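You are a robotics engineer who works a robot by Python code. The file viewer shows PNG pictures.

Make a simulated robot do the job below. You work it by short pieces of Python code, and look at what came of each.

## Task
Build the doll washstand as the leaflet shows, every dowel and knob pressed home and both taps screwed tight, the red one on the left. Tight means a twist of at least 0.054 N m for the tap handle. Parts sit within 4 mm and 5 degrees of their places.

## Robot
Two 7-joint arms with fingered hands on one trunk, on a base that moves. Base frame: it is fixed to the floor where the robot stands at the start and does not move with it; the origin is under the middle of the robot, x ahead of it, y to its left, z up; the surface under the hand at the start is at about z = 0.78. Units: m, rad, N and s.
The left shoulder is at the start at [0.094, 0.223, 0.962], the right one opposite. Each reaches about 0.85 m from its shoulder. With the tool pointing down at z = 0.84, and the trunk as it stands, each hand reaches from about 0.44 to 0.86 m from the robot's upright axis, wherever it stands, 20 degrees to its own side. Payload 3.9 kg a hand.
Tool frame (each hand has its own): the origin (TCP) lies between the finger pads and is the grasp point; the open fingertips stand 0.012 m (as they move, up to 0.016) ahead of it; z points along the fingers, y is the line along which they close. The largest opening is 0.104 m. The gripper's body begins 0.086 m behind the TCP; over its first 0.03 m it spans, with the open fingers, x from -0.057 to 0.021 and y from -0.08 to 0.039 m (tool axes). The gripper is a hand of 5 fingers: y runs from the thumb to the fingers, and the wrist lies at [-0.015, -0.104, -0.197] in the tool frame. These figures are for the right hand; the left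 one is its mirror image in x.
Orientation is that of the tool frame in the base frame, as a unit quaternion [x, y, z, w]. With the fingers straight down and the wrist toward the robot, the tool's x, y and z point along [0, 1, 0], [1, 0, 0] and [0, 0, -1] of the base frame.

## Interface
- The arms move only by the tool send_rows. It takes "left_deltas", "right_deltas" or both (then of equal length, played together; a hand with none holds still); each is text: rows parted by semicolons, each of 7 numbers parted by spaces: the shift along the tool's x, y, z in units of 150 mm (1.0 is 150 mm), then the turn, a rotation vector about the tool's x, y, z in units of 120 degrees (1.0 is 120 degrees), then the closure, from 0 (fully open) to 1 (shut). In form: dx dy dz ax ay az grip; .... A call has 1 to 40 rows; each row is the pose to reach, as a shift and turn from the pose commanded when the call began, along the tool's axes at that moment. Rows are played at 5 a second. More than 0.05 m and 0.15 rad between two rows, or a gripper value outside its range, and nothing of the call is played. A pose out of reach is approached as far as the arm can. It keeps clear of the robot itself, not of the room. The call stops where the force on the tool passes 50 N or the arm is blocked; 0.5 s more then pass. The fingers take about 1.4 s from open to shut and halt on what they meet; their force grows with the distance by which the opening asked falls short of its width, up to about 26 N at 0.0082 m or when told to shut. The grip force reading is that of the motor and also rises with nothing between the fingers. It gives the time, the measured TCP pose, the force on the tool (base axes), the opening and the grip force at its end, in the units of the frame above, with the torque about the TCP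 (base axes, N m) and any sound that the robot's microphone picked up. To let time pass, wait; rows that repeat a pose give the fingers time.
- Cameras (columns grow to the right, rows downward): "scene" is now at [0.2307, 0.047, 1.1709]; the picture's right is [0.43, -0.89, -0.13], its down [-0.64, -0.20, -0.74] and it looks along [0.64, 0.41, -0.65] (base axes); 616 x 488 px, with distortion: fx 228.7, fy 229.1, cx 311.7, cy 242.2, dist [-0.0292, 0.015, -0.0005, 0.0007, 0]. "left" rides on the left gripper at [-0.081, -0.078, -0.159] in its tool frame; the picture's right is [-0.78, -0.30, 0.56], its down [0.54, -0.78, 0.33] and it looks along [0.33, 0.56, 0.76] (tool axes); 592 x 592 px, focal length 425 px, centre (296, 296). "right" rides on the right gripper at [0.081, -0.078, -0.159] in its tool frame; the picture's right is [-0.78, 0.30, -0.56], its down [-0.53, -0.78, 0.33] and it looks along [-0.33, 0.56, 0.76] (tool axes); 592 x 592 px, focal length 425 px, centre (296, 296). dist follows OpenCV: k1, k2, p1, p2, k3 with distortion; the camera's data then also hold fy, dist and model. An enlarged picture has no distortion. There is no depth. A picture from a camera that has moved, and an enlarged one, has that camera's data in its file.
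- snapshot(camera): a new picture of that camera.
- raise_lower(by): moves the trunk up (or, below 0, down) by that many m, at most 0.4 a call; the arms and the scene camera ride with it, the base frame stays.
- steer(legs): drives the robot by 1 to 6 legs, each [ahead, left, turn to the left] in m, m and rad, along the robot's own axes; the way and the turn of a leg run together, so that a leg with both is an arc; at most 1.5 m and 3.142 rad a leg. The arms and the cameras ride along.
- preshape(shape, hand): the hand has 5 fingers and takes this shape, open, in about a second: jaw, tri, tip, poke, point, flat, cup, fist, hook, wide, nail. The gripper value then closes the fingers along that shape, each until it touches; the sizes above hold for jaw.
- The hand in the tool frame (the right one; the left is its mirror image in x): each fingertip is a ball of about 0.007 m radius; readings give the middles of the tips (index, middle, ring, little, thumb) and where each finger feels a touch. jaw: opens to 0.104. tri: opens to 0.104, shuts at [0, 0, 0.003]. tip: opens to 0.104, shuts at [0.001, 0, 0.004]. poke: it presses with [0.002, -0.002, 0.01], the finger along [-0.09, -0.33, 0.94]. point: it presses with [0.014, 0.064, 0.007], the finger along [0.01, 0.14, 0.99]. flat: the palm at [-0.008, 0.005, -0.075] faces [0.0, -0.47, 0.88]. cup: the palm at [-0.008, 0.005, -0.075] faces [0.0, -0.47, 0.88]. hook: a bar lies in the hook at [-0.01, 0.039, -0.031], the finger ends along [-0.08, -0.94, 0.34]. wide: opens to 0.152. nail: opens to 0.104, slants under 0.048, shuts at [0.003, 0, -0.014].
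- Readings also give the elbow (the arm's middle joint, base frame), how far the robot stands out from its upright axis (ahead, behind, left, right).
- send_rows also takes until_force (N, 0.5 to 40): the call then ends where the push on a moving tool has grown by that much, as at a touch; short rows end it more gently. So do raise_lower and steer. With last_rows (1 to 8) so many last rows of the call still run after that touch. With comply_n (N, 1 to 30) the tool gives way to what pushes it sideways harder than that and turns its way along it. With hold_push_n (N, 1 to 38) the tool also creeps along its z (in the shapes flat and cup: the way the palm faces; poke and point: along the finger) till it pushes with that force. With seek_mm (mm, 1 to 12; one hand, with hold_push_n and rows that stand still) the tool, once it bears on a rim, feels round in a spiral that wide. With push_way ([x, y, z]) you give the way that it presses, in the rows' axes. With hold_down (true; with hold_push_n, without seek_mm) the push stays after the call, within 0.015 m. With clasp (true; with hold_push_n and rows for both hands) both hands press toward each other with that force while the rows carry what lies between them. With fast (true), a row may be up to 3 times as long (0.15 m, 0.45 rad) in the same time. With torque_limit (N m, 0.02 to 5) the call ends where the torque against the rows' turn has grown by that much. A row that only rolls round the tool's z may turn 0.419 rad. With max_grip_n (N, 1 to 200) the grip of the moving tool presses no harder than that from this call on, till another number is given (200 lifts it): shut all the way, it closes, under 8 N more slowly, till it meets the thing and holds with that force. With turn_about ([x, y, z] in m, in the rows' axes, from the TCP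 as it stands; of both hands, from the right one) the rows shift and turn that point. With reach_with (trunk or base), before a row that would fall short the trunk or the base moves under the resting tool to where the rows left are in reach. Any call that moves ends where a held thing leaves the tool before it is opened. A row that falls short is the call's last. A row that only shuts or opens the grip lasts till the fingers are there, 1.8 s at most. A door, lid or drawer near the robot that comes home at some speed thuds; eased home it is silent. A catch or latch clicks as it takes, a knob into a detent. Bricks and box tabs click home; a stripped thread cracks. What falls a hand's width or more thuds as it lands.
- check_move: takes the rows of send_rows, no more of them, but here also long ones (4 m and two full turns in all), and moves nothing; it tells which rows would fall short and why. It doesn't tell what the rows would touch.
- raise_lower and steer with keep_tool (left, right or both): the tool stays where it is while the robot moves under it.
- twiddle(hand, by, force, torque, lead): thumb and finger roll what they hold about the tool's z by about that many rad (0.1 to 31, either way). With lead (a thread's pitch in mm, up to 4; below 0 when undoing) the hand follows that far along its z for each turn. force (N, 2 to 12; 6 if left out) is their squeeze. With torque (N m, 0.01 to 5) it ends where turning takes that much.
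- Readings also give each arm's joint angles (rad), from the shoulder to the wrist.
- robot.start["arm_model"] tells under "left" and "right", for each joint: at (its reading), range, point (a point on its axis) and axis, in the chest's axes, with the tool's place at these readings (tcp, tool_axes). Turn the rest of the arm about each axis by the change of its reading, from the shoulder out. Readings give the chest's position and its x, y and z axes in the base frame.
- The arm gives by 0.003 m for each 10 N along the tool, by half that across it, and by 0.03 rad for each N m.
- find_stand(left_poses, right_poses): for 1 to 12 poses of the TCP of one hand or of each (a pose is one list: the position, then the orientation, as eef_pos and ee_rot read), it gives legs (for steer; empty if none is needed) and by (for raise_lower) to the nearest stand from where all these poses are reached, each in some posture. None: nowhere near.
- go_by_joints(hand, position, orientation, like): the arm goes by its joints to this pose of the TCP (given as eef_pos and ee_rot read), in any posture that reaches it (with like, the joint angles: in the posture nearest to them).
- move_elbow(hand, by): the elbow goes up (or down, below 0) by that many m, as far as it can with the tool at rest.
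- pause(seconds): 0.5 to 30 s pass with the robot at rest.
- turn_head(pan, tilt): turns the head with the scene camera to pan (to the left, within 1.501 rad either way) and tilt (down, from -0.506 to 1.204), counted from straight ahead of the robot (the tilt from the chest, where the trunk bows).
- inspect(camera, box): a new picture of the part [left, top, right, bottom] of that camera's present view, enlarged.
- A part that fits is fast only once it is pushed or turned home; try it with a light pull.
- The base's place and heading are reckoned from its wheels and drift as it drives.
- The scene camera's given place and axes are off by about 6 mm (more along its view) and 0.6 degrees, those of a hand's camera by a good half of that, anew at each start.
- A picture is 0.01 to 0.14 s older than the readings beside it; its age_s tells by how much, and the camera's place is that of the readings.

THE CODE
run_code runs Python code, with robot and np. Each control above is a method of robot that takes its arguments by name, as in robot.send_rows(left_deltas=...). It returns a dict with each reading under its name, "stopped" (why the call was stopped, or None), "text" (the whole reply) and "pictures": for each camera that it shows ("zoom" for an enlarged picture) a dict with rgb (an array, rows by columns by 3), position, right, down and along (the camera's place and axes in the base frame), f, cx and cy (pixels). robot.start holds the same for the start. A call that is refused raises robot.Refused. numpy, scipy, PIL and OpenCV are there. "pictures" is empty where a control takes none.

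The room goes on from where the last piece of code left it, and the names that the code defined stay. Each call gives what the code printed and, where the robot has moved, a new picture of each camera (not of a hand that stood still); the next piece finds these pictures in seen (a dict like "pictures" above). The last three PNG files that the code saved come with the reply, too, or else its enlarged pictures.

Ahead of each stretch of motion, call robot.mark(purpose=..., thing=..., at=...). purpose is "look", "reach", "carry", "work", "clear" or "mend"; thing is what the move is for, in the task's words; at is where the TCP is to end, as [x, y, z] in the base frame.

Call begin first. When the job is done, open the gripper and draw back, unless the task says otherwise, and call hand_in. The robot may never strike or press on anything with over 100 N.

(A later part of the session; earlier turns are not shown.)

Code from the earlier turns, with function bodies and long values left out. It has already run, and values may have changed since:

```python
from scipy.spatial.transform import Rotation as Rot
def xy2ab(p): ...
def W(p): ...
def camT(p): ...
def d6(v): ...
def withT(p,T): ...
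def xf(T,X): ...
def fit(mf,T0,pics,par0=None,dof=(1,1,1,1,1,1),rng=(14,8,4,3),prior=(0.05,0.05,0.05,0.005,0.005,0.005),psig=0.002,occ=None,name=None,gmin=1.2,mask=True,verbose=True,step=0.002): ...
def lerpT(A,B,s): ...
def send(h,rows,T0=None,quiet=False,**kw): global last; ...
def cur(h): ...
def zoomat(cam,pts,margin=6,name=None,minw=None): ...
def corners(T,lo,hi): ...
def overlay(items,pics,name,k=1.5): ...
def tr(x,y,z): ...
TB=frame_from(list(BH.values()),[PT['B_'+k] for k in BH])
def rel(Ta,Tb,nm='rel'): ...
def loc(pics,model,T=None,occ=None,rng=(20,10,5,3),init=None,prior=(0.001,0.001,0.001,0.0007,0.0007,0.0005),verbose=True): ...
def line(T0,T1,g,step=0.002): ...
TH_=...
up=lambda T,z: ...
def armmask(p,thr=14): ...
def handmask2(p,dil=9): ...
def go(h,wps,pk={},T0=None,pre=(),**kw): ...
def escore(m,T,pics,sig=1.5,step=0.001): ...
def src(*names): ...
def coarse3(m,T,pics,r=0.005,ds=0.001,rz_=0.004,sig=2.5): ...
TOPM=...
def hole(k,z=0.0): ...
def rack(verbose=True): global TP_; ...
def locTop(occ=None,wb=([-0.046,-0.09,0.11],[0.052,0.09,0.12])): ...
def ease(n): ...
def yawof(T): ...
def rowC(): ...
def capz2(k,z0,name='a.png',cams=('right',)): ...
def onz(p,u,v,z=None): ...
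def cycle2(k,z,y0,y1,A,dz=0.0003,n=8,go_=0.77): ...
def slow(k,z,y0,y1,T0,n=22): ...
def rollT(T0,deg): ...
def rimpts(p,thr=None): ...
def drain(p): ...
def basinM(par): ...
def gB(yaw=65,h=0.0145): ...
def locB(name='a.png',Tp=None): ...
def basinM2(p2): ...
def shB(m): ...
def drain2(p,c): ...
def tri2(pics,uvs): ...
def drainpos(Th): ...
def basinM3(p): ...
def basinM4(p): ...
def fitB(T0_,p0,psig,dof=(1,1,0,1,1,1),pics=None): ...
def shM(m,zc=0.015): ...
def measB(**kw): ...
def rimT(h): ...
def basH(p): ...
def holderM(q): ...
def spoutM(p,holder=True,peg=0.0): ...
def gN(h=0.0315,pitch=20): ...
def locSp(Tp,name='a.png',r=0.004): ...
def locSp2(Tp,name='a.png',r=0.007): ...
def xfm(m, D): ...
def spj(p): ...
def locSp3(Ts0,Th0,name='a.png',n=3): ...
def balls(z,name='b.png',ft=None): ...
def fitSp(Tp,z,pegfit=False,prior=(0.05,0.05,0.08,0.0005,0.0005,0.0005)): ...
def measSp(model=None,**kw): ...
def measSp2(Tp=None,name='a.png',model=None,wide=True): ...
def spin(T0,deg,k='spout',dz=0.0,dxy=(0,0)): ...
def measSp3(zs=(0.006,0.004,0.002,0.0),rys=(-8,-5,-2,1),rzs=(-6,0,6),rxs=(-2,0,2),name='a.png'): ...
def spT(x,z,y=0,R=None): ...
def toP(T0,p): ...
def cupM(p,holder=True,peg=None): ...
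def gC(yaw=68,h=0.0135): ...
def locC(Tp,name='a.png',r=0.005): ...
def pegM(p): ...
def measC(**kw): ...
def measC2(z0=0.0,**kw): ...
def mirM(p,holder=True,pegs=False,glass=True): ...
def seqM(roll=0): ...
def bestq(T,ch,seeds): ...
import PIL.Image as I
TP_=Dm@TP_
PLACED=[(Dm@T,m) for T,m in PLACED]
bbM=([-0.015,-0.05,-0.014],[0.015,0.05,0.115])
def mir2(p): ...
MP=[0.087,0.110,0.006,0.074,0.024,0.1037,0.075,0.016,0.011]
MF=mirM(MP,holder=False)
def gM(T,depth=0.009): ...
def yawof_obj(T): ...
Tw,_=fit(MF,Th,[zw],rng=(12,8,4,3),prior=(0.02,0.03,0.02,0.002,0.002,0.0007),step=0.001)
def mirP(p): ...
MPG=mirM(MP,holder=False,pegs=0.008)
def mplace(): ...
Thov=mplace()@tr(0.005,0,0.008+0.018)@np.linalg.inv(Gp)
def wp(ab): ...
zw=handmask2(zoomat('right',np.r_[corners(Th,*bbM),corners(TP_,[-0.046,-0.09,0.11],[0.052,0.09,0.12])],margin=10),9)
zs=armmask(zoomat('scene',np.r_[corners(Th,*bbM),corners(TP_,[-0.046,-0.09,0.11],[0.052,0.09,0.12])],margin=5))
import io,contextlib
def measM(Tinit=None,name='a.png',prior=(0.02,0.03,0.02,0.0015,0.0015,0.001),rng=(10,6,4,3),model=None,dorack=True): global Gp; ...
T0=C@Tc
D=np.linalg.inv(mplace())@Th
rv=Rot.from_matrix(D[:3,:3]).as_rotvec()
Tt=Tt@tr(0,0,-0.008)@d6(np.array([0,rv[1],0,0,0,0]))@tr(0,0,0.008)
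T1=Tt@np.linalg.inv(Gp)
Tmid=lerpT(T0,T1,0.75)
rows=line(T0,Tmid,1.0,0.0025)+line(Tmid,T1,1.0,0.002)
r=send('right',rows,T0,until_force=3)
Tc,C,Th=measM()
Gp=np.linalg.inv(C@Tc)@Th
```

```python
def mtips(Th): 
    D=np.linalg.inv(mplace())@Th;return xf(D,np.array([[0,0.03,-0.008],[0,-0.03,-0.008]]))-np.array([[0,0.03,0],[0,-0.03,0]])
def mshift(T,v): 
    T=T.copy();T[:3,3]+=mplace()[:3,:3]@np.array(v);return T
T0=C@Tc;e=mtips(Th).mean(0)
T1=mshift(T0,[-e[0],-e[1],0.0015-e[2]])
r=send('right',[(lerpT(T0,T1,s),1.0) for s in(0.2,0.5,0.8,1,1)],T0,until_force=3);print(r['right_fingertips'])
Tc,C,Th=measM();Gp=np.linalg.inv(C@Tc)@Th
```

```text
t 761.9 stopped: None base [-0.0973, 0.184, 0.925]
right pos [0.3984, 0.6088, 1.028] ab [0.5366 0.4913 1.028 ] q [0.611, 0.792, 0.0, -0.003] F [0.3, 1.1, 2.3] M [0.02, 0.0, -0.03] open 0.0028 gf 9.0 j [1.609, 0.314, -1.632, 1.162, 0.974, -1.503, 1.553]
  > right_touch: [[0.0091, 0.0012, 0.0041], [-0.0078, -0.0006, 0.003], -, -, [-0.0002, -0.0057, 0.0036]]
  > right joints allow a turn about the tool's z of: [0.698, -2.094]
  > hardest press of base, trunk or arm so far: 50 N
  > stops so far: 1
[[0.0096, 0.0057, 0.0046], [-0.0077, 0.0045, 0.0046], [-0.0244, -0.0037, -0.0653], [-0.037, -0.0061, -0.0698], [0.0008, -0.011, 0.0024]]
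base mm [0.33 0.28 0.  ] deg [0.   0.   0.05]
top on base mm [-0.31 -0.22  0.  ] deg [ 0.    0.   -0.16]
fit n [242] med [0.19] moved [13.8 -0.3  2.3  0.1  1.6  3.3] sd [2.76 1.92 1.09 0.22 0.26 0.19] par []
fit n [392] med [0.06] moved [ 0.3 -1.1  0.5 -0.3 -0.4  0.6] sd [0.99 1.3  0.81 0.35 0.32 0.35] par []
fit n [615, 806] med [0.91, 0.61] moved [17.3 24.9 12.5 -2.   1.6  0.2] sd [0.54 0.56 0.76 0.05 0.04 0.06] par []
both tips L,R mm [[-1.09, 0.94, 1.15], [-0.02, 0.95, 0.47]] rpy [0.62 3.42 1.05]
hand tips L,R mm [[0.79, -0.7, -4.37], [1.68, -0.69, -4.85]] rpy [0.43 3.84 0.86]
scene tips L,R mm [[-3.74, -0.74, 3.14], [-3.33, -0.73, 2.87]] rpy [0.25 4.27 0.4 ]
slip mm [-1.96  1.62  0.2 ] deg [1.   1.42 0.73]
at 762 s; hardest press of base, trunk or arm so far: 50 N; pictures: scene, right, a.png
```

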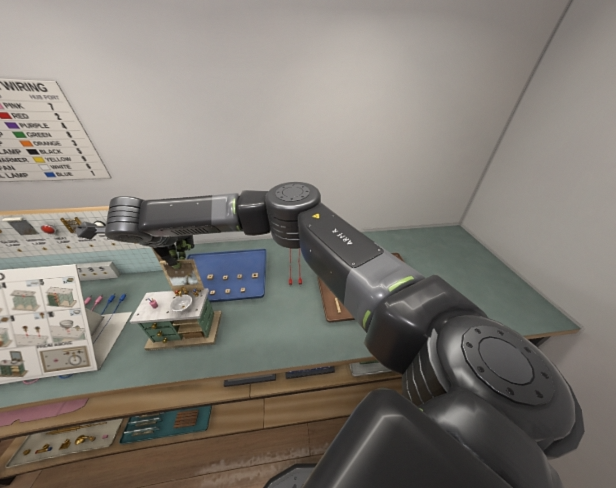

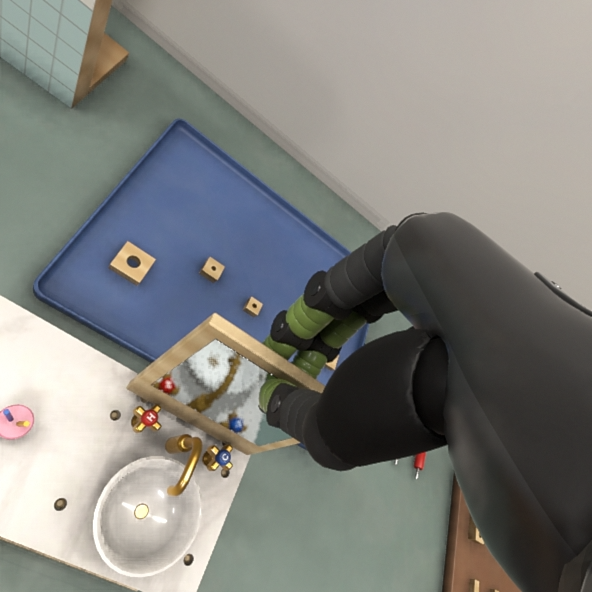

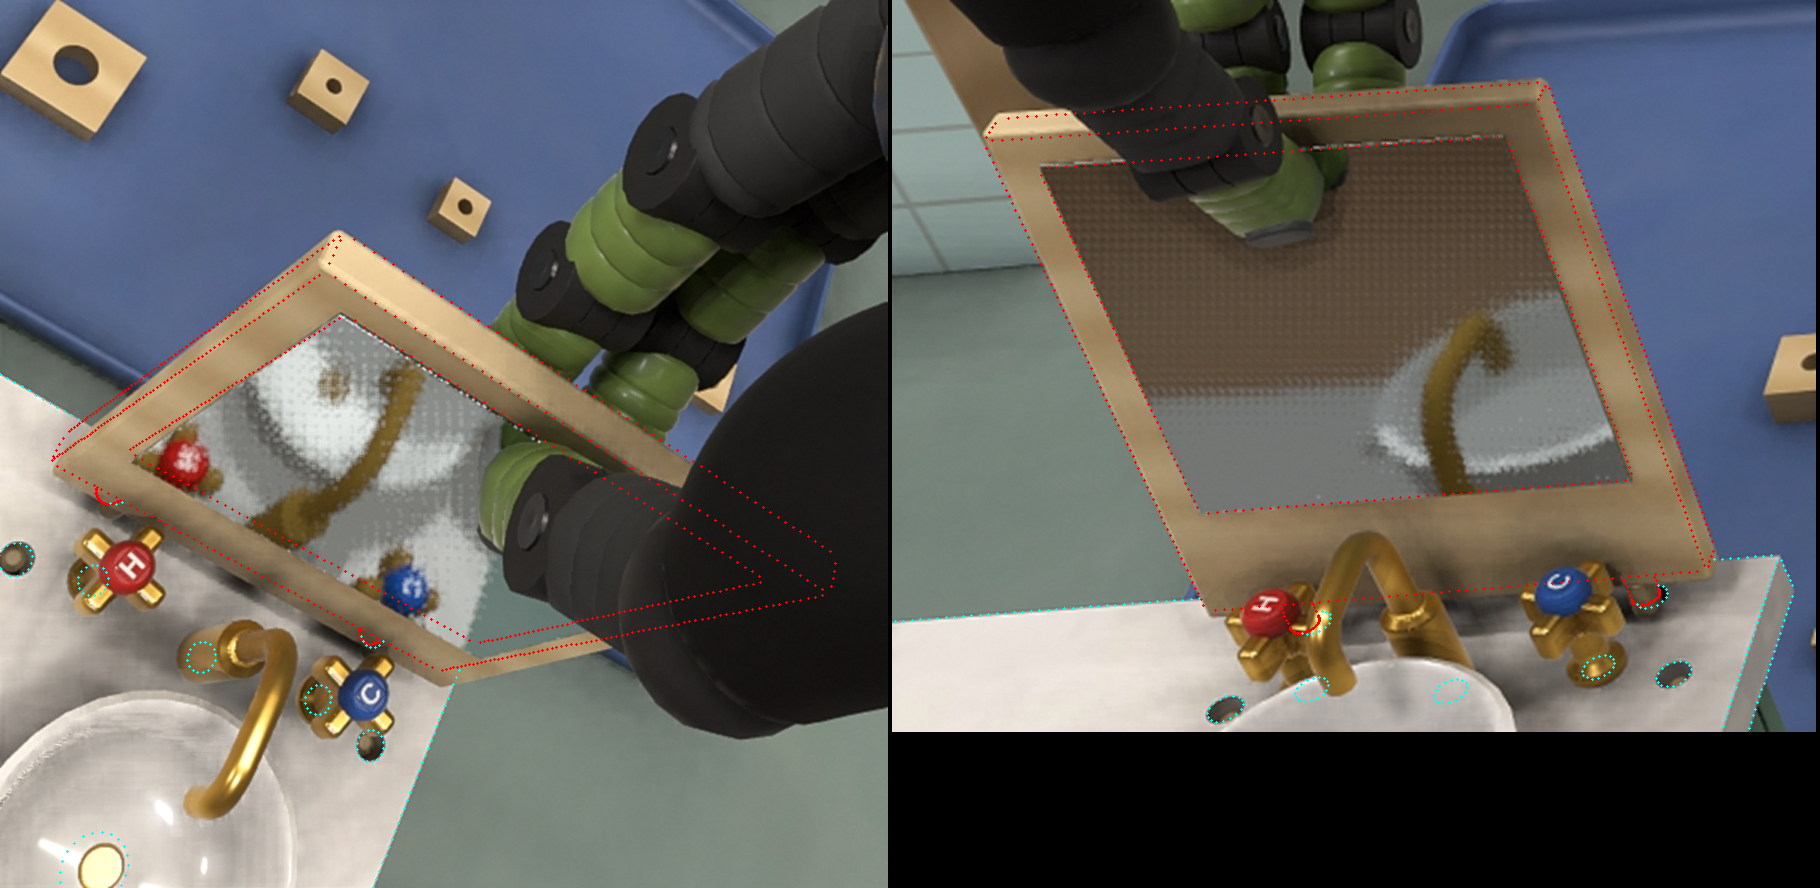

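```python
def locTop2(occ):
    wb=([-0.046,-0.09,0.11],[0.052,0.09,0.12])
    zw=handmask2(zoomat('right',corners(TP_,*wb)),15);zs=handmask2(zoomat('scene',corners(TP_,*wb),margin=3),5);zs['mask']|=armmask(zs)['mask']
    best=None
    for dz in(-0.002,0,0.002):
        with contextlib.redirect_stdout(io.StringIO()): Ti=coarse3(TOPM,TP_@tr(0,0,dz),[zw],r=0.003,ds=0.0005,rz_=0)
        T1,_=fit(TOPM,Ti,[zw],rng=(6,4,3),prior=(0.002,0.002,0.003,0.002,0.002,0.001),occ=occ,step=0.0015,verbose=False)
        s=escore(TOPM,T1,[zw]) 
        if best is None or s>best[0]: best=(s,T1)
    C=TP_@np.linalg.inv(best[1]);zw=withT(zw,C@camT(zw))
    (zs,),Cs=loc([zs],TOPM,T=TP_,rng=(8,5,3),occ=occ,prior=(0.002,0.002,0.003,0.002,0.002,0.0005),verbose=False)
    return zw,C,zs,Cs
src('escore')
```

```text
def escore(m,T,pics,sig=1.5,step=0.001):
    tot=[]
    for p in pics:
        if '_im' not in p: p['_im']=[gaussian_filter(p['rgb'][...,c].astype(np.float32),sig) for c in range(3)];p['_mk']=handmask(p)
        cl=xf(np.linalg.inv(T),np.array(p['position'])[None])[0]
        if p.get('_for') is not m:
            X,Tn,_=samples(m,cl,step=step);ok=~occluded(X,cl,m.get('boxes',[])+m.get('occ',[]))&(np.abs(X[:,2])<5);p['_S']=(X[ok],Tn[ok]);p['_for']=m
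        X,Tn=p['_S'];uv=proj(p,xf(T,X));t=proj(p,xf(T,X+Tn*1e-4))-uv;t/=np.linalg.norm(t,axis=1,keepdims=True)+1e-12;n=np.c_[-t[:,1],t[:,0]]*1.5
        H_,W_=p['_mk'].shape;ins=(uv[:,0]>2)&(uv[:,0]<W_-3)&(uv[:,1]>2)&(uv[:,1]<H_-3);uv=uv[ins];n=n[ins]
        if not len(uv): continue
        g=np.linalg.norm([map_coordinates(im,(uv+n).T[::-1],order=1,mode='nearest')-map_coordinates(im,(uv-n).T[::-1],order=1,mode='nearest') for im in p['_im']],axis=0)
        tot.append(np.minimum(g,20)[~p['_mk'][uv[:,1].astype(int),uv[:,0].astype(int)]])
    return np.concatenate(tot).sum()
at 762 s; hardest press of base, trunk or arm so far: 50 N; pictures: none, as the robot has not moved
```

```python
def measM(name='a.png',model=None,tilts=np.radians(np.arange(-6,6.1,0.33)),G0=None):
    model=model or MPG;Tc=cur('right');G0=Gp if G0 is None else G0;Th=Tc@G0
    z1=handmask2(zoomat('right',corners(Th,[-0.012,-0.047,-0.012],[0.012,0.047,0.112]),margin=6),11)
    piv=lambda T,a,b=0:T@tr(0,0,0.098)@d6(np.array([b,a,0,0,0,0]))@tr(0,0,-0.098)
    sc=[(escore(MF,piv(Th,a,b)@tr(dx,0,0),[z1]),a,b,dx) for a in tilts for b in np.radians([-1,-0.5,0,0.5,1]) for dx in(-0.0007,0,0.0007)];s,a,b,dx=max(sc);print('search',np.degrees([a,b]).round(2),dx)
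    Th=piv(Th,a,b)@tr(dx,0,0)
    Th,_=fit(MF,Th,[z1],rng=(5,4,3),prior=(0.01,0.01,0.02,0.001,0.001,0.0005),step=0.001,verbose=False)
    rack(False);zw,C,zs,Cs=locTop2(PLACED+[(Th,model)]);print('C hand',(xf(C,Th[:3,3][None])-Th[:3,3]).round(4),'C scene',(xf(Cs,Th[:3,3][None])-Th[:3,3]).round(4))
    Th=C@Th;z1=withT({k:v for k,v in z1.items() if not k.startswith('_')},C@camT(z1))
    z2=zoomat('scene',corners(np.linalg.inv(Cs)@Th,[-0.006,-0.047,-0.012],[0.006,0.047,0.112]),margin=3);z2=handmask2(withT(z2,Cs@camT(z2)),9)
    oc2=PLACED+[(TP_,TOPM)]
    T,_=fit(model,Th,[z1,z2],rng=(6,4,3),prior=(0.01,0.01,0.02,0.001,0.001,0.001),step=0.001,occ=oc2)
    Ts,_=fit(model,T,[z2],rng=(4,3),prior=(0.005,0.005,0.005,0.001,0.001,0.0003),step=0.001,occ=oc2,verbose=False)
    for nm,X in(('both',T),('hand',Th),('scene',Ts)):
        D=np.linalg.inv(mplace())@X
        print(nm,'tips L,R mm',(mtips(X)*1000).round(2).tolist(),'rpy',np.degrees(Rot.from_matrix(D[:3,:3]).as_rotvec()).round(2))
    overlay([(T,model),(TP_,TOPM)],[z1,z2],name,k=1.5)
    return Tc,C,T
Gp=np.linalg.inv(T1)@mshift(mplace()@tr(0,0,0.0095),[0,0,0])@tr(0,0,-0.008)@d6(np.array([0.006,0.033,0.009,0,0,0]))@tr(0,0,0.008)
Tc,C,Th=measM();Gp=np.linalg.inv(C@Tc)@Th
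z=zoomat('scene',corners(mplace(),[-0.01,-0.045,-0.002],[0.01,0.045,0.02]),margin=2);I.fromarray(z['rgb']).resize((1400,int(1400*z['rgb'].shape[0]/z['rgb'].shape[1])),I.LANCZOS).save('b.png')
z=zoomat('right',corners(mplace(),[-0.01,-0.045,-0.002],[0.01,0.045,0.01]),margin=2);I.fromarray(z['rgb']).resize((1200,int(1200*z['rgb'].shape[0]/z['rgb'].shape[1])),I.LANCZOS).save('c.png')
```

```text
search [2.58 0.  ] 0
C hand [[ 0.001  -0.0007 -0.0027]] C scene [[ 0.0004  0.0005 -0.0007]]
fit n [761, 823] med [0.77, 0.46] moved [ 4.6  8.4  4.1 -0.2 -0.   0.2] sd [0.5  0.52 0.56 0.03 0.03 0.05] par []
both tips L,R mm [[-3.47, -0.53, 1.59], [-3.04, -0.53, 1.73]] rpy [-0.15  4.87  0.4 ]
hand tips L,R mm [[-3.13, -0.56, 1.21], [-2.92, -0.56, 1.64]] rpy [-0.42  4.39  0.18]
scene tips L,R mm [[-4.06, -0.95, 3.36], [-3.73, -0.95, 3.1]] rpy [0.23 4.33 0.33]
at 762 s; hardest press of base, trunk or arm so far: 50 N; pictures: a.png, b.png, c.png
```

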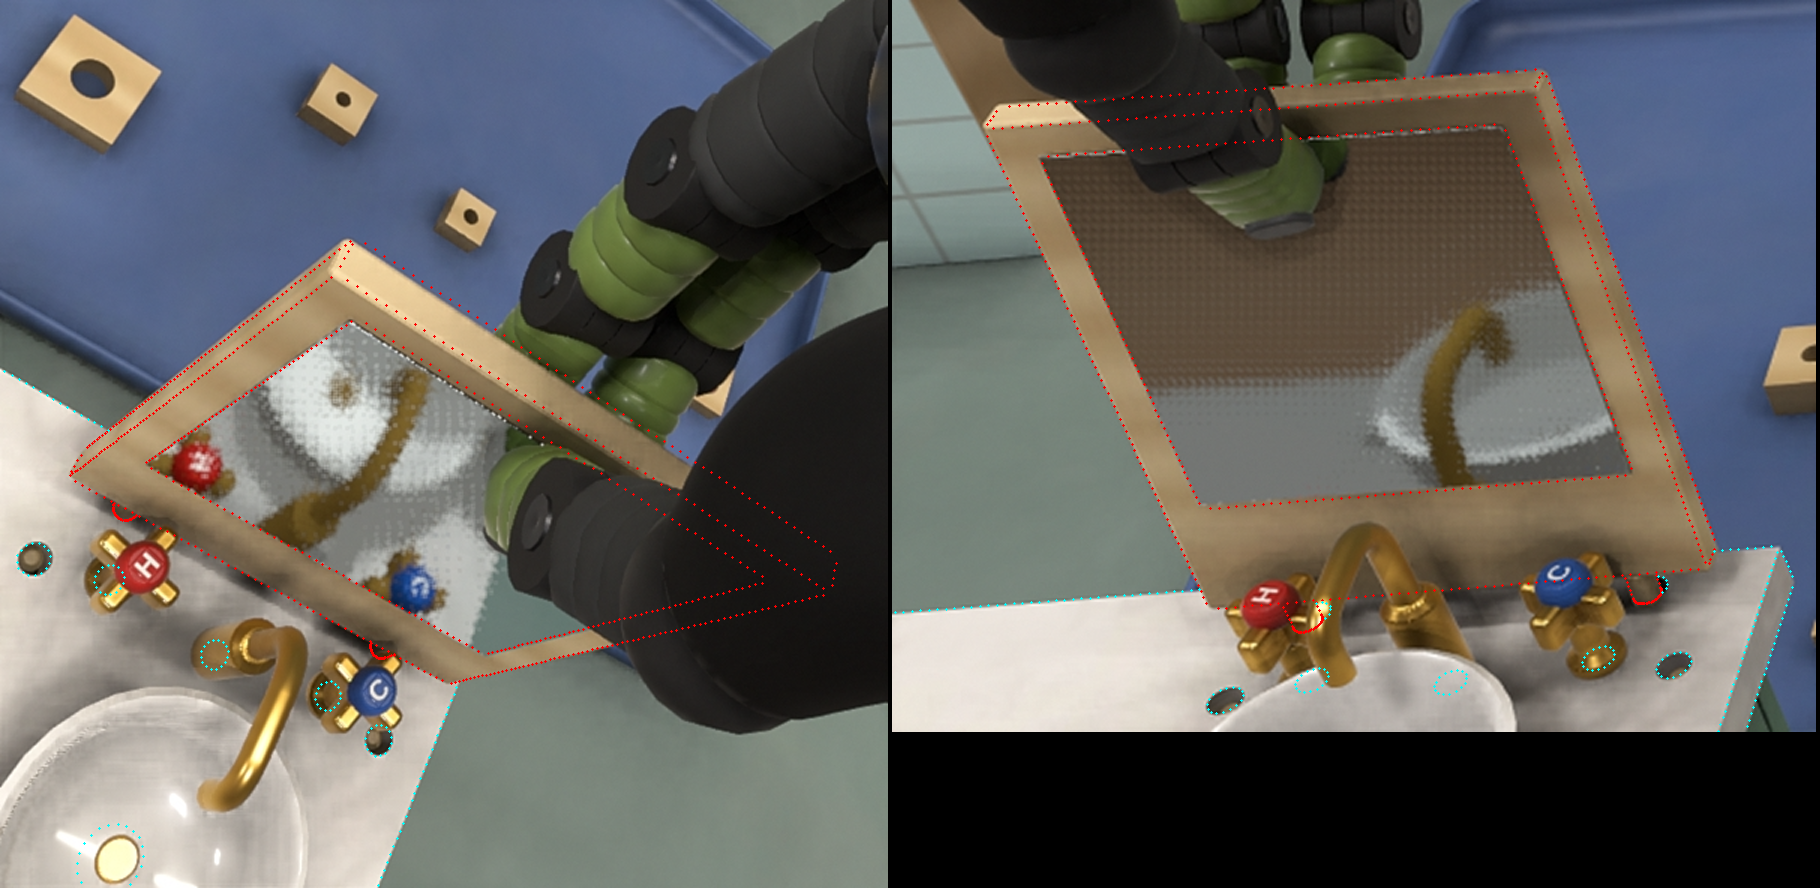

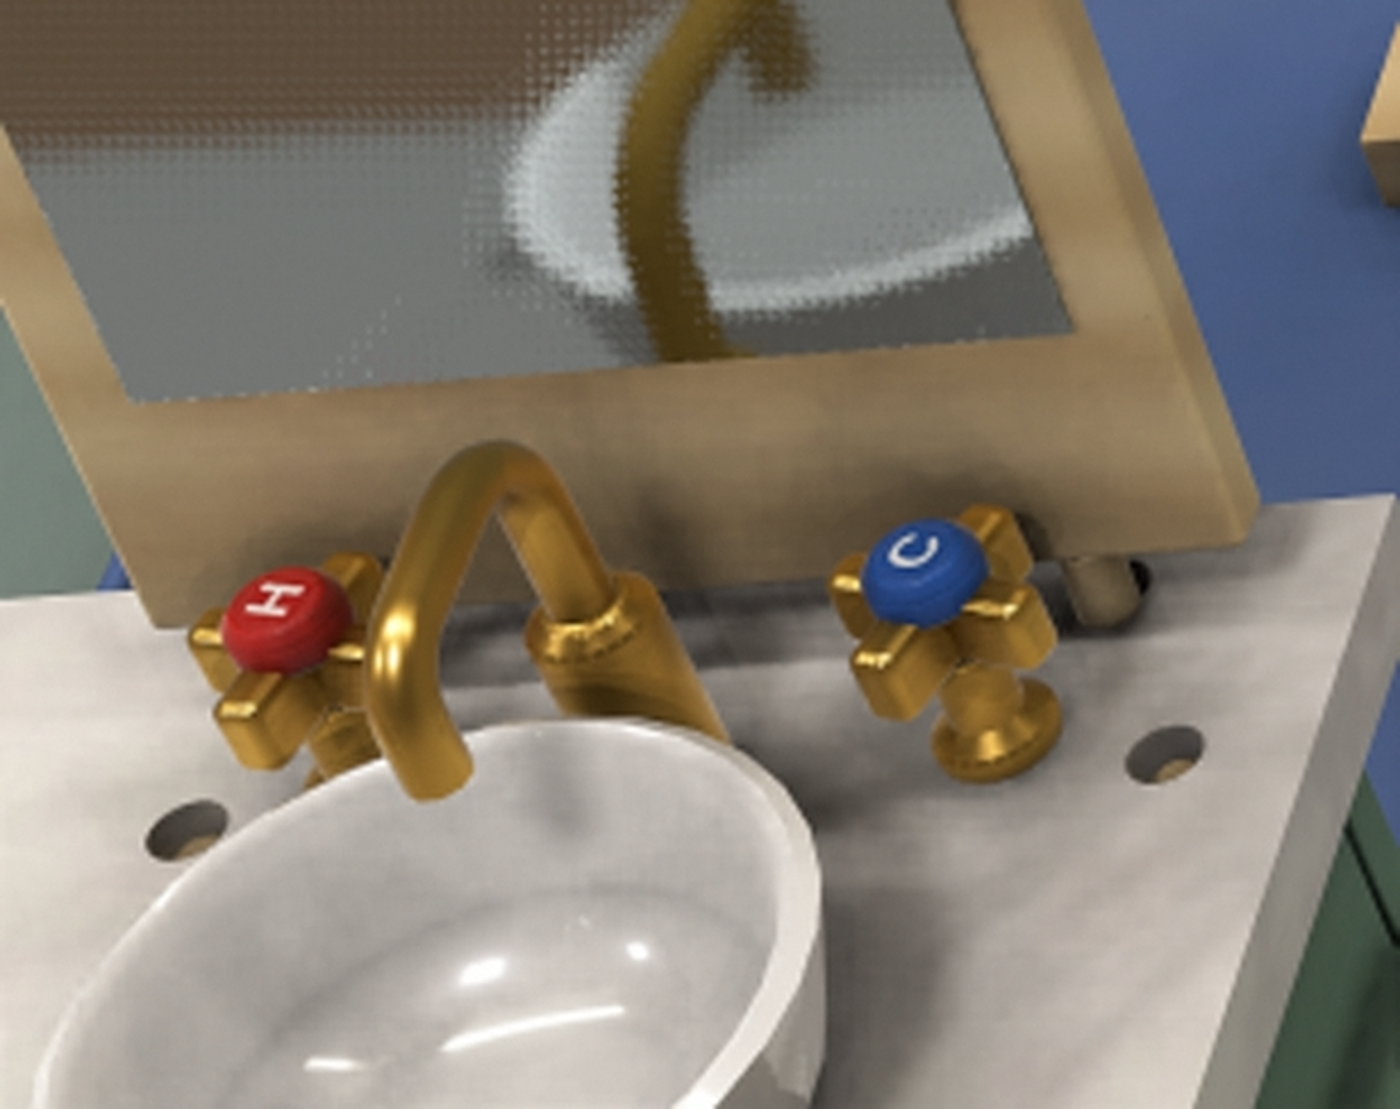

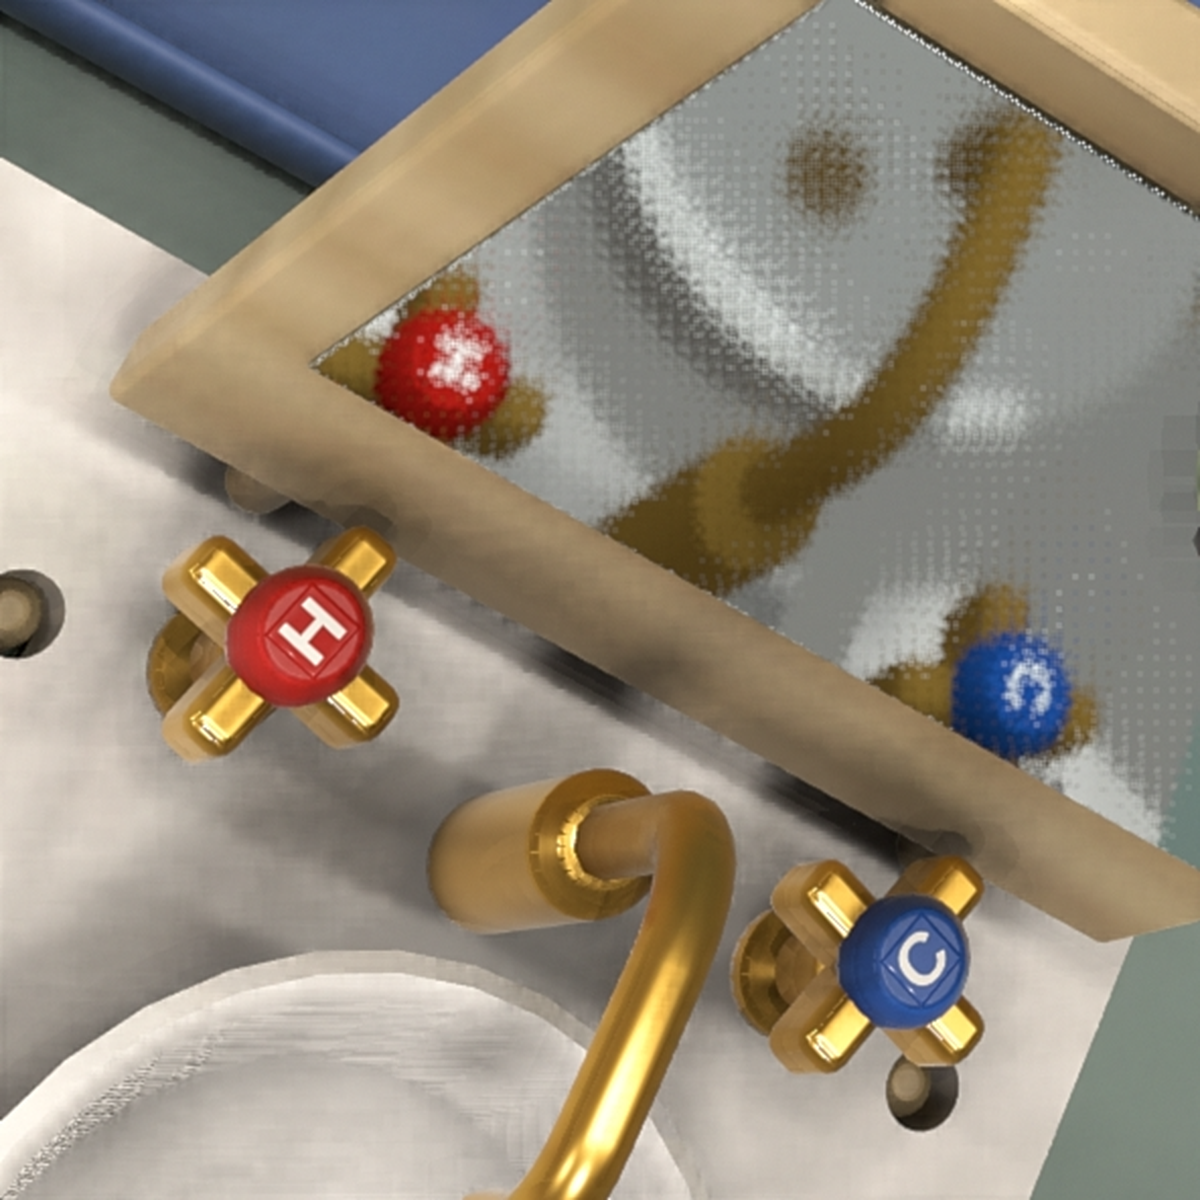

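```python
def mpose(tip,rpy): return mplace()@tr(*(np.array(tip)*1e-3))@d6(np.r_[np.radians(rpy),0,0,0])@tr(0,0,0.008)
Th=mpose([-3.4,-0.7,2.0],[-0.1,4.4,0.3]);T0=C@Tc;Gp=np.linalg.inv(T0)@Th
T1=mpose([0.2,0,2.3],[0,0,0.3])@np.linalg.inv(Gp);rel(T0,T1,'move')
r=send('right',[(lerpT(T0,T1,s),1.0) for s in(0.12,0.35,0.65,0.88,1,1)],T0,until_force=3);print(r['right_fingertips'])
Tc,C,Th=measM();Gp=np.linalg.inv(C@Tc)@Th
z=zoomat('scene',corners(mplace(),[-0.01,-0.045,-0.002],[0.01,0.045,0.02]),margin=2);I.fromarray(z['rgb']).resize((1400,int(1400*z['rgb'].shape[0]/z['rgb'].shape[1])),I.LANCZOS).save('b.png')
```

```text
move mm [ 0.63 -4.67 -0.83] deg [-4.4  -0.03  0.04]
t 763.3 stopped: None base [-0.0973, 0.1839, 0.925]
right pos [0.3932, 0.6095, 1.0281] ab [0.5318 0.4933 1.0281] q [0.61, 0.791, 0.032, 0.021] F [0.7, -0.7, 2.9] M [-0.02, 0.03, 0.03] open 0.0028 gf 9.2 j [1.611, 0.316, -1.66, 1.234, 0.904, -1.524, 1.63]
  > right_touch: [[0.0084, 0.0007, 0.0032], [-0.0074, 0.0004, 0.0029], -, -, [0.0007, -0.0045, 0.0025]]
  > right joints allow a turn about the tool's z of: [0.873, -2.269]
  > hardest press of base, trunk or arm so far: 50 N
  > stops so far: 1
[[0.0096, 0.0057, 0.0046], [-0.0077, 0.0045, 0.0046], [-0.0244, -0.0037, -0.0653], [-0.037, -0.0061, -0.0698], [0.0008, -0.011, 0.0024]]
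search [1.92 0.  ] 0.0007
C hand [[ 0.0002 -0.0004 -0.    ]] C scene [[ 0.0003  0.0005 -0.0006]]
fit n [763, 804] med [0.57, 0.52] moved [-3.9  3.7  1.4  0.3 -0.6 -0.7] sd [0.43 0.47 0.5  0.03 0.03 0.05] par []
both tips L,R mm [[-3.4, -0.79, 2.45], [-3.27, -0.79, 2.39]] rpy [0.05 1.77 0.13]
hand tips L,R mm [[-3.59, -0.12, 3.24], [-3.55, -0.12, 2.95]] rpy [0.27 1.56 0.04]
scene tips L,R mm [[-3.84, -1.15, 3.39], [-3.79, -1.14, 3.22]] rpy [0.16 1.63 0.05]
at 763 s; hardest press of base, trunk or arm so far: 50 N; pictures: scene, right, a.png, b.png
```

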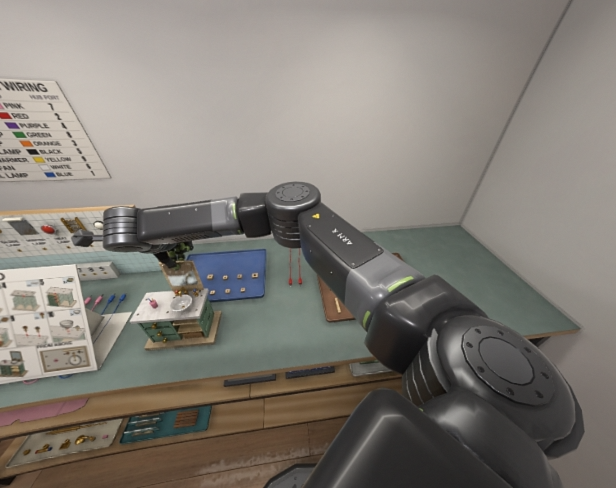

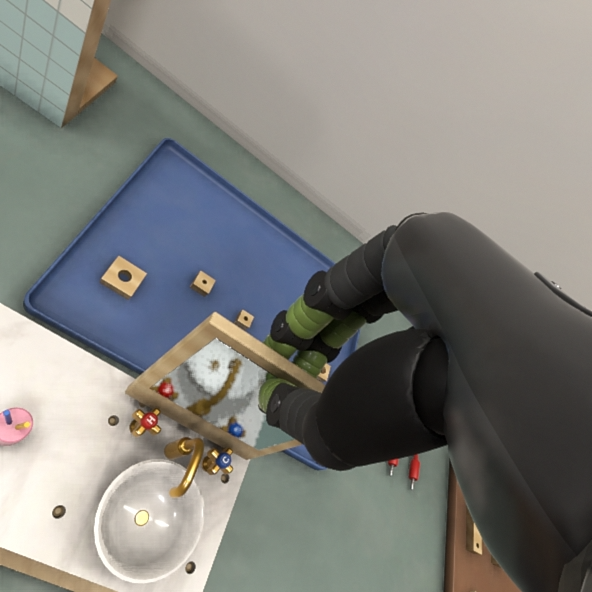

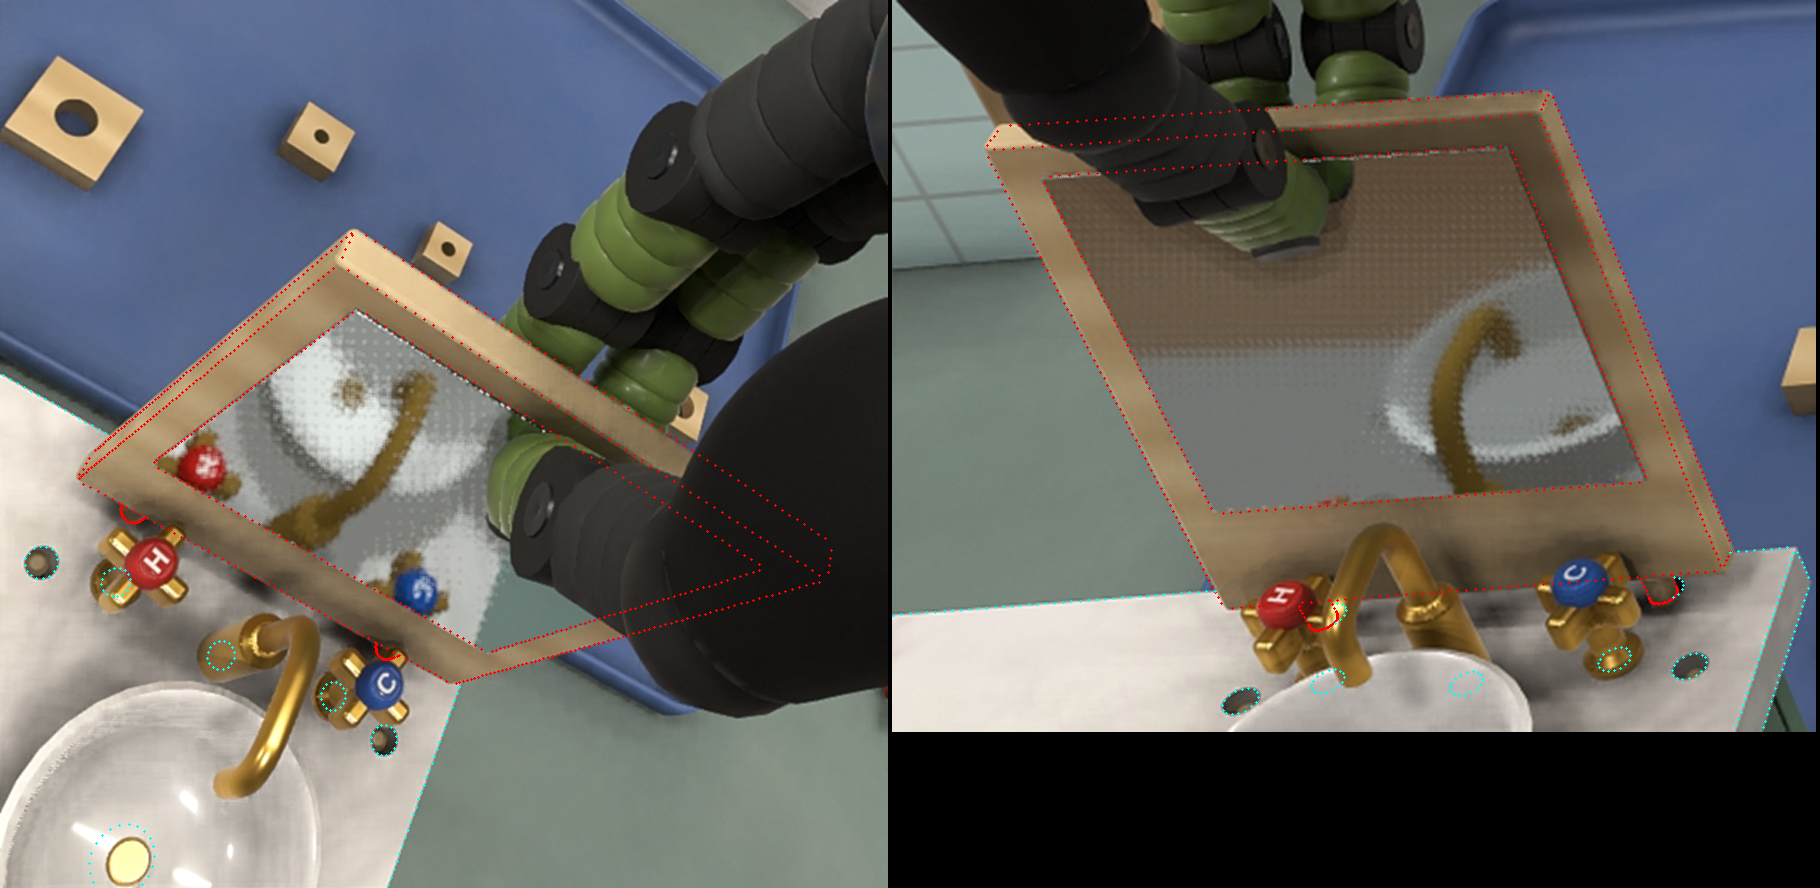

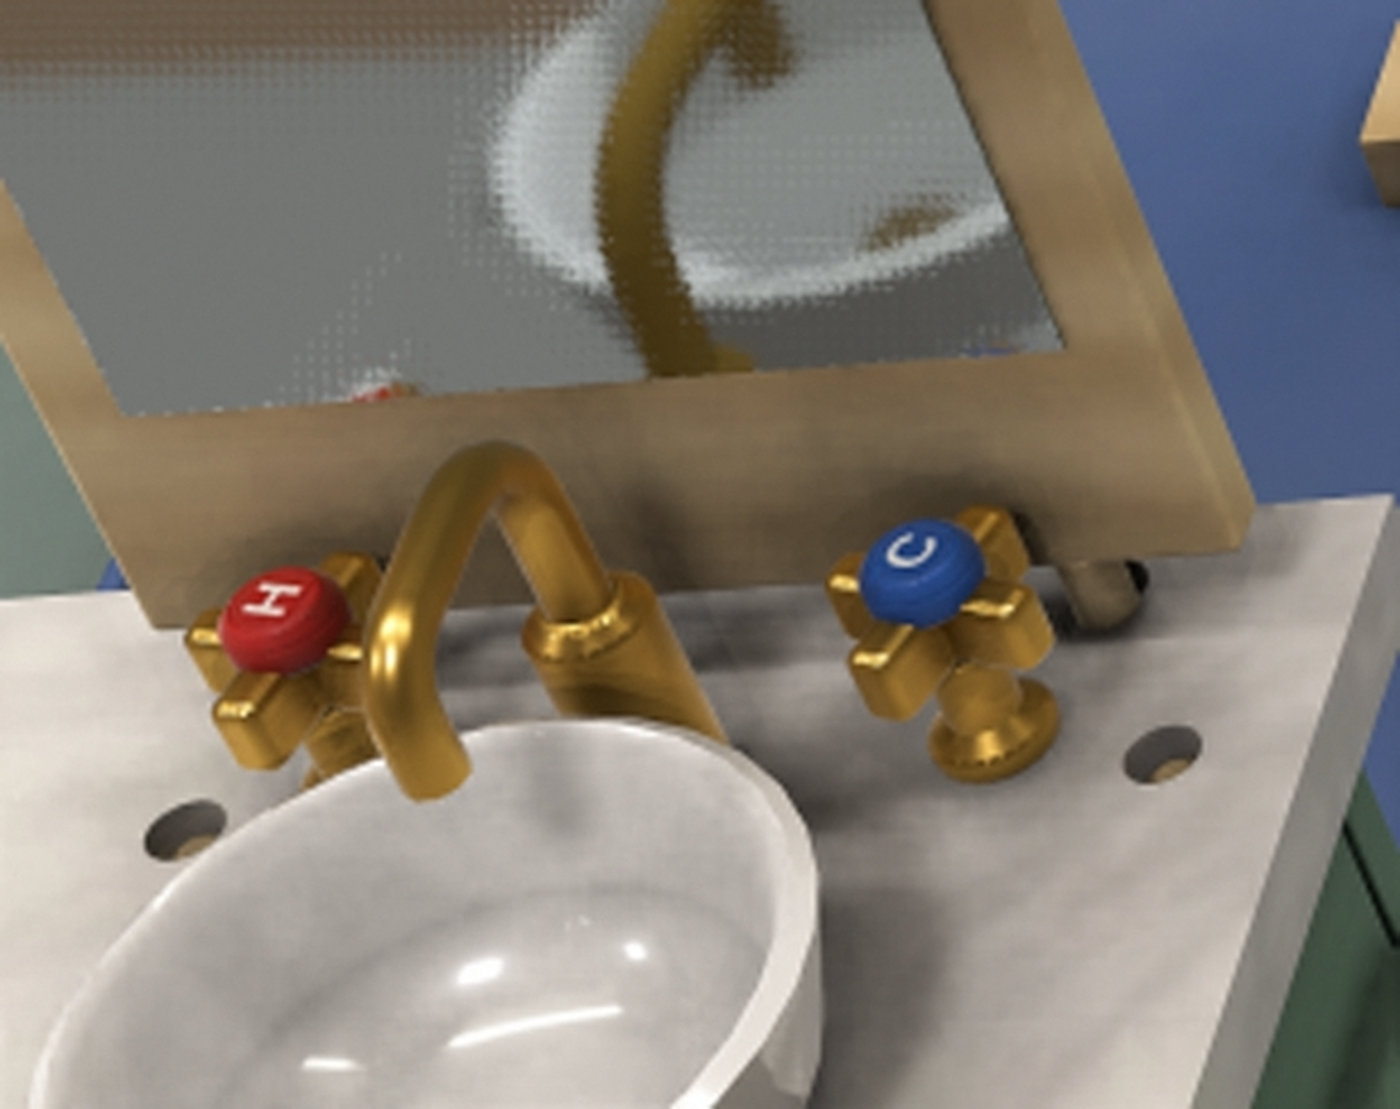

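```python
last=robot.pause(seconds=1.5);print(last['right_mean force'],last['right_moment'],last['right_touch'])
z=zoomat('scene',corners(hole('mirR',0),[-0.008,-0.008,-0.002],[0.008,0.008,0.012]),margin=1);I.fromarray(z['rgb']).resize((1200,int(1200*z['rgb'].shape[0]/z['rgb'].shape[1])),I.LANCZOS).save('b.png')
z=zoomat('right',corners(hole('mirL',0),[-0.012,-0.012,-0.002],[0.008,0.012,0.012]),margin=1);im=np.clip(255*(z['rgb']/255.)**0.7,0,255).astype(np.uint8);I.fromarray(im).resize((1200,int(1200*z['rgb'].shape[0]/z['rgb'].shape[1])),I.LANCZOS).save('c.png')
z=zoomat('left',corners(TB,[-0.056,-0.1,-0.014],[0.056,0.1,0.18])) if False else None
print(TH_)
```

```text
[0.01, 0.05, 2.71] [0.03, 0.0, -0.01] [[0.0099, 0.0016, 0.0027], [-0.0086, 0.0003, 0.0026], None, None, [0.0009, -0.0053, 0.0031]]
{'LF': (-0.025, 0.078), 'LB': (0.025, 0.078), 'MF': (-0.025, 0), 'MB': (0.025, 0), 'RF': (-0.025, -0.078), 'RB': (0.025, -0.078), 'tapL': (0.028, -0.014), 'tapR': (0.028, -0.064), 'spout': (0.025, -0.039), 'mirL': (0.044, -0.009), 'mirR': (0.044, -0.069), 'cup': (-0.002, 0.042), 'basin': (-0.013, -0.039)}
at 765 s; hardest press of base, trunk or arm so far: 50 N; pictures: scene, b.png, c.png
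```

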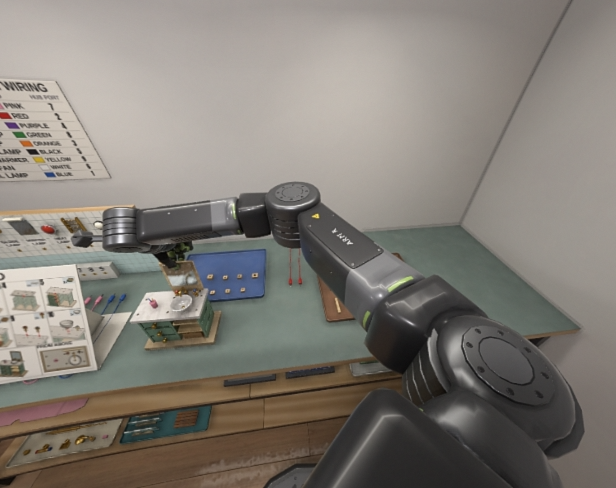

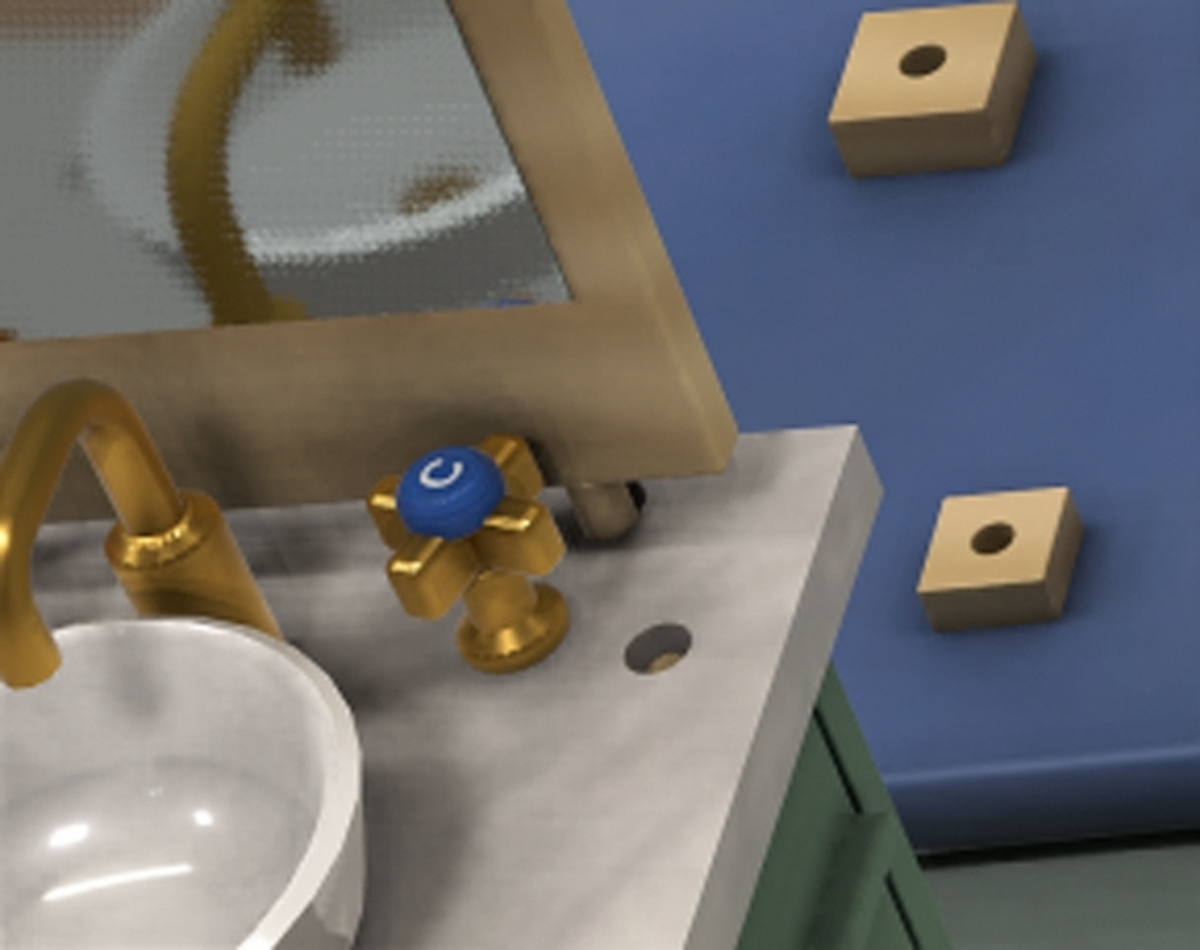

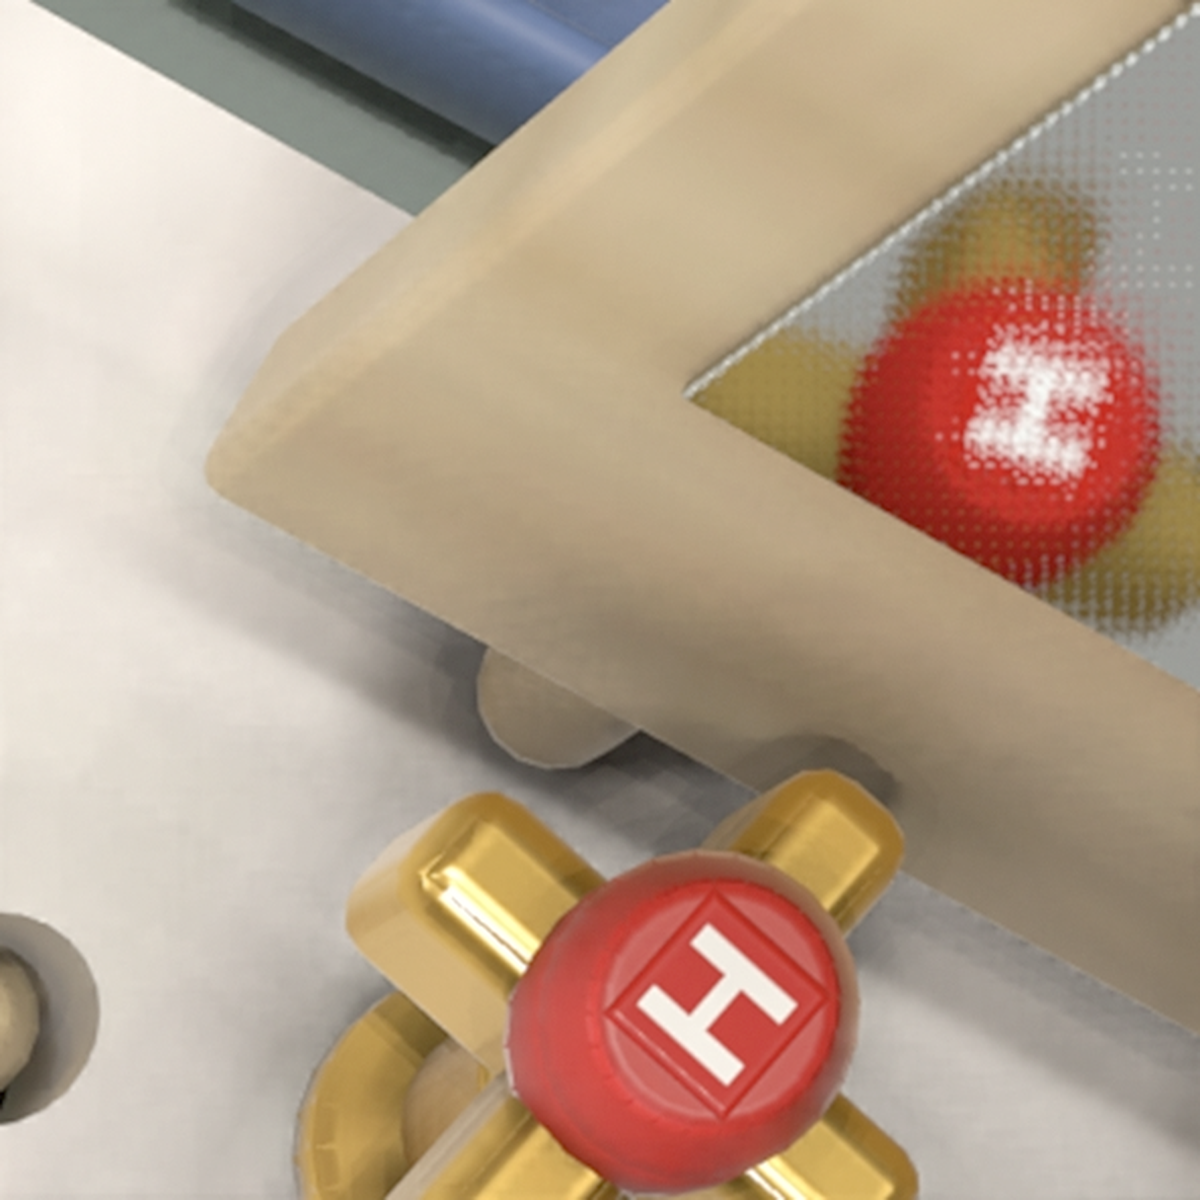

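```python
T0=cur('right')
r=send('right',[(up(T0,0.001),1.0),(up(T0,0.002),1.0),(up(T0,0.002),1.0),(up(T0,0.002),1.0)],T0);print(r['right_fingertips'])
Tc,C,Th=measM();Gp=np.linalg.inv(C@Tc)@Th
z=zoomat('scene',corners(mplace(),[-0.01,-0.045,-0.002],[0.01,0.045,0.02]),margin=2);I.fromarray(z['rgb']).resize((1400,int(1400*z['rgb'].shape[0]/z['rgb'].shape[1])),I.LANCZOS).save('b.png')
```

```text
t 765.7 stopped: None base [-0.0973, 0.1839, 0.925]
right pos [0.3927, 0.6097, 1.0286] ab [0.5313 0.4936 1.0286] q [0.61, 0.792, 0.031, 0.021] F [0.2, 0.4, 0.9] M [0.0, 0.02, -0.01] open 0.0028 gf 8.9 j [1.613, 0.316, -1.66, 1.236, 0.904, -1.527, 1.628]
  > left_mean force: [0.22, -0.25, -0.45]
  > right_mean force: [0.2, -0.26, -0.03]
  > right_touch: [[0.0089, 0.0015, 0.0033], [-0.008, -0.0003, 0.0025], -, -, [0.0014, -0.0056, 0.0027]]
  > right joints allow a turn about the tool's z of: [0.873, -2.269]
  > hardest press of base, trunk or arm so far: 50 N
  > stops so far: 1
[[0.0096, 0.0057, 0.0046], [-0.0077, 0.0045, 0.0046], [-0.0244, -0.0037, -0.0653], [-0.037, -0.0061, -0.0698], [0.0008, -0.011, 0.0024]]
search [-1.05  0.5 ] -0.0007
C hand [[ 0.0007 -0.0005 -0.0003]] C scene [[ 0.0003  0.0004 -0.0005]]
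fit n [774, 816] med [0.5, 0.45] moved [-4.1  1.6  0.9  0.2 -0.5 -0.4] sd [0.41 0.43 0.5  0.03 0.03 0.05] par []
both tips L,R mm [[-2.3, -0.57, 2.44], [-2.19, -0.57, 2.42]] rpy [0.02 0.97 0.1 ]
hand tips L,R mm [[-2.42, -0.05, 2.92], [-2.37, -0.05, 2.66]] rpy [0.25 0.88 0.05]
scene tips L,R mm [[-3.71, -1.63, 3.76], [-3.85, -1.63, 3.82]] rpy [-0.05  1.   -0.14]
at 766 s; hardest press of base, trunk or arm so far: 50 N; pictures: scene, a.png, b.png
```

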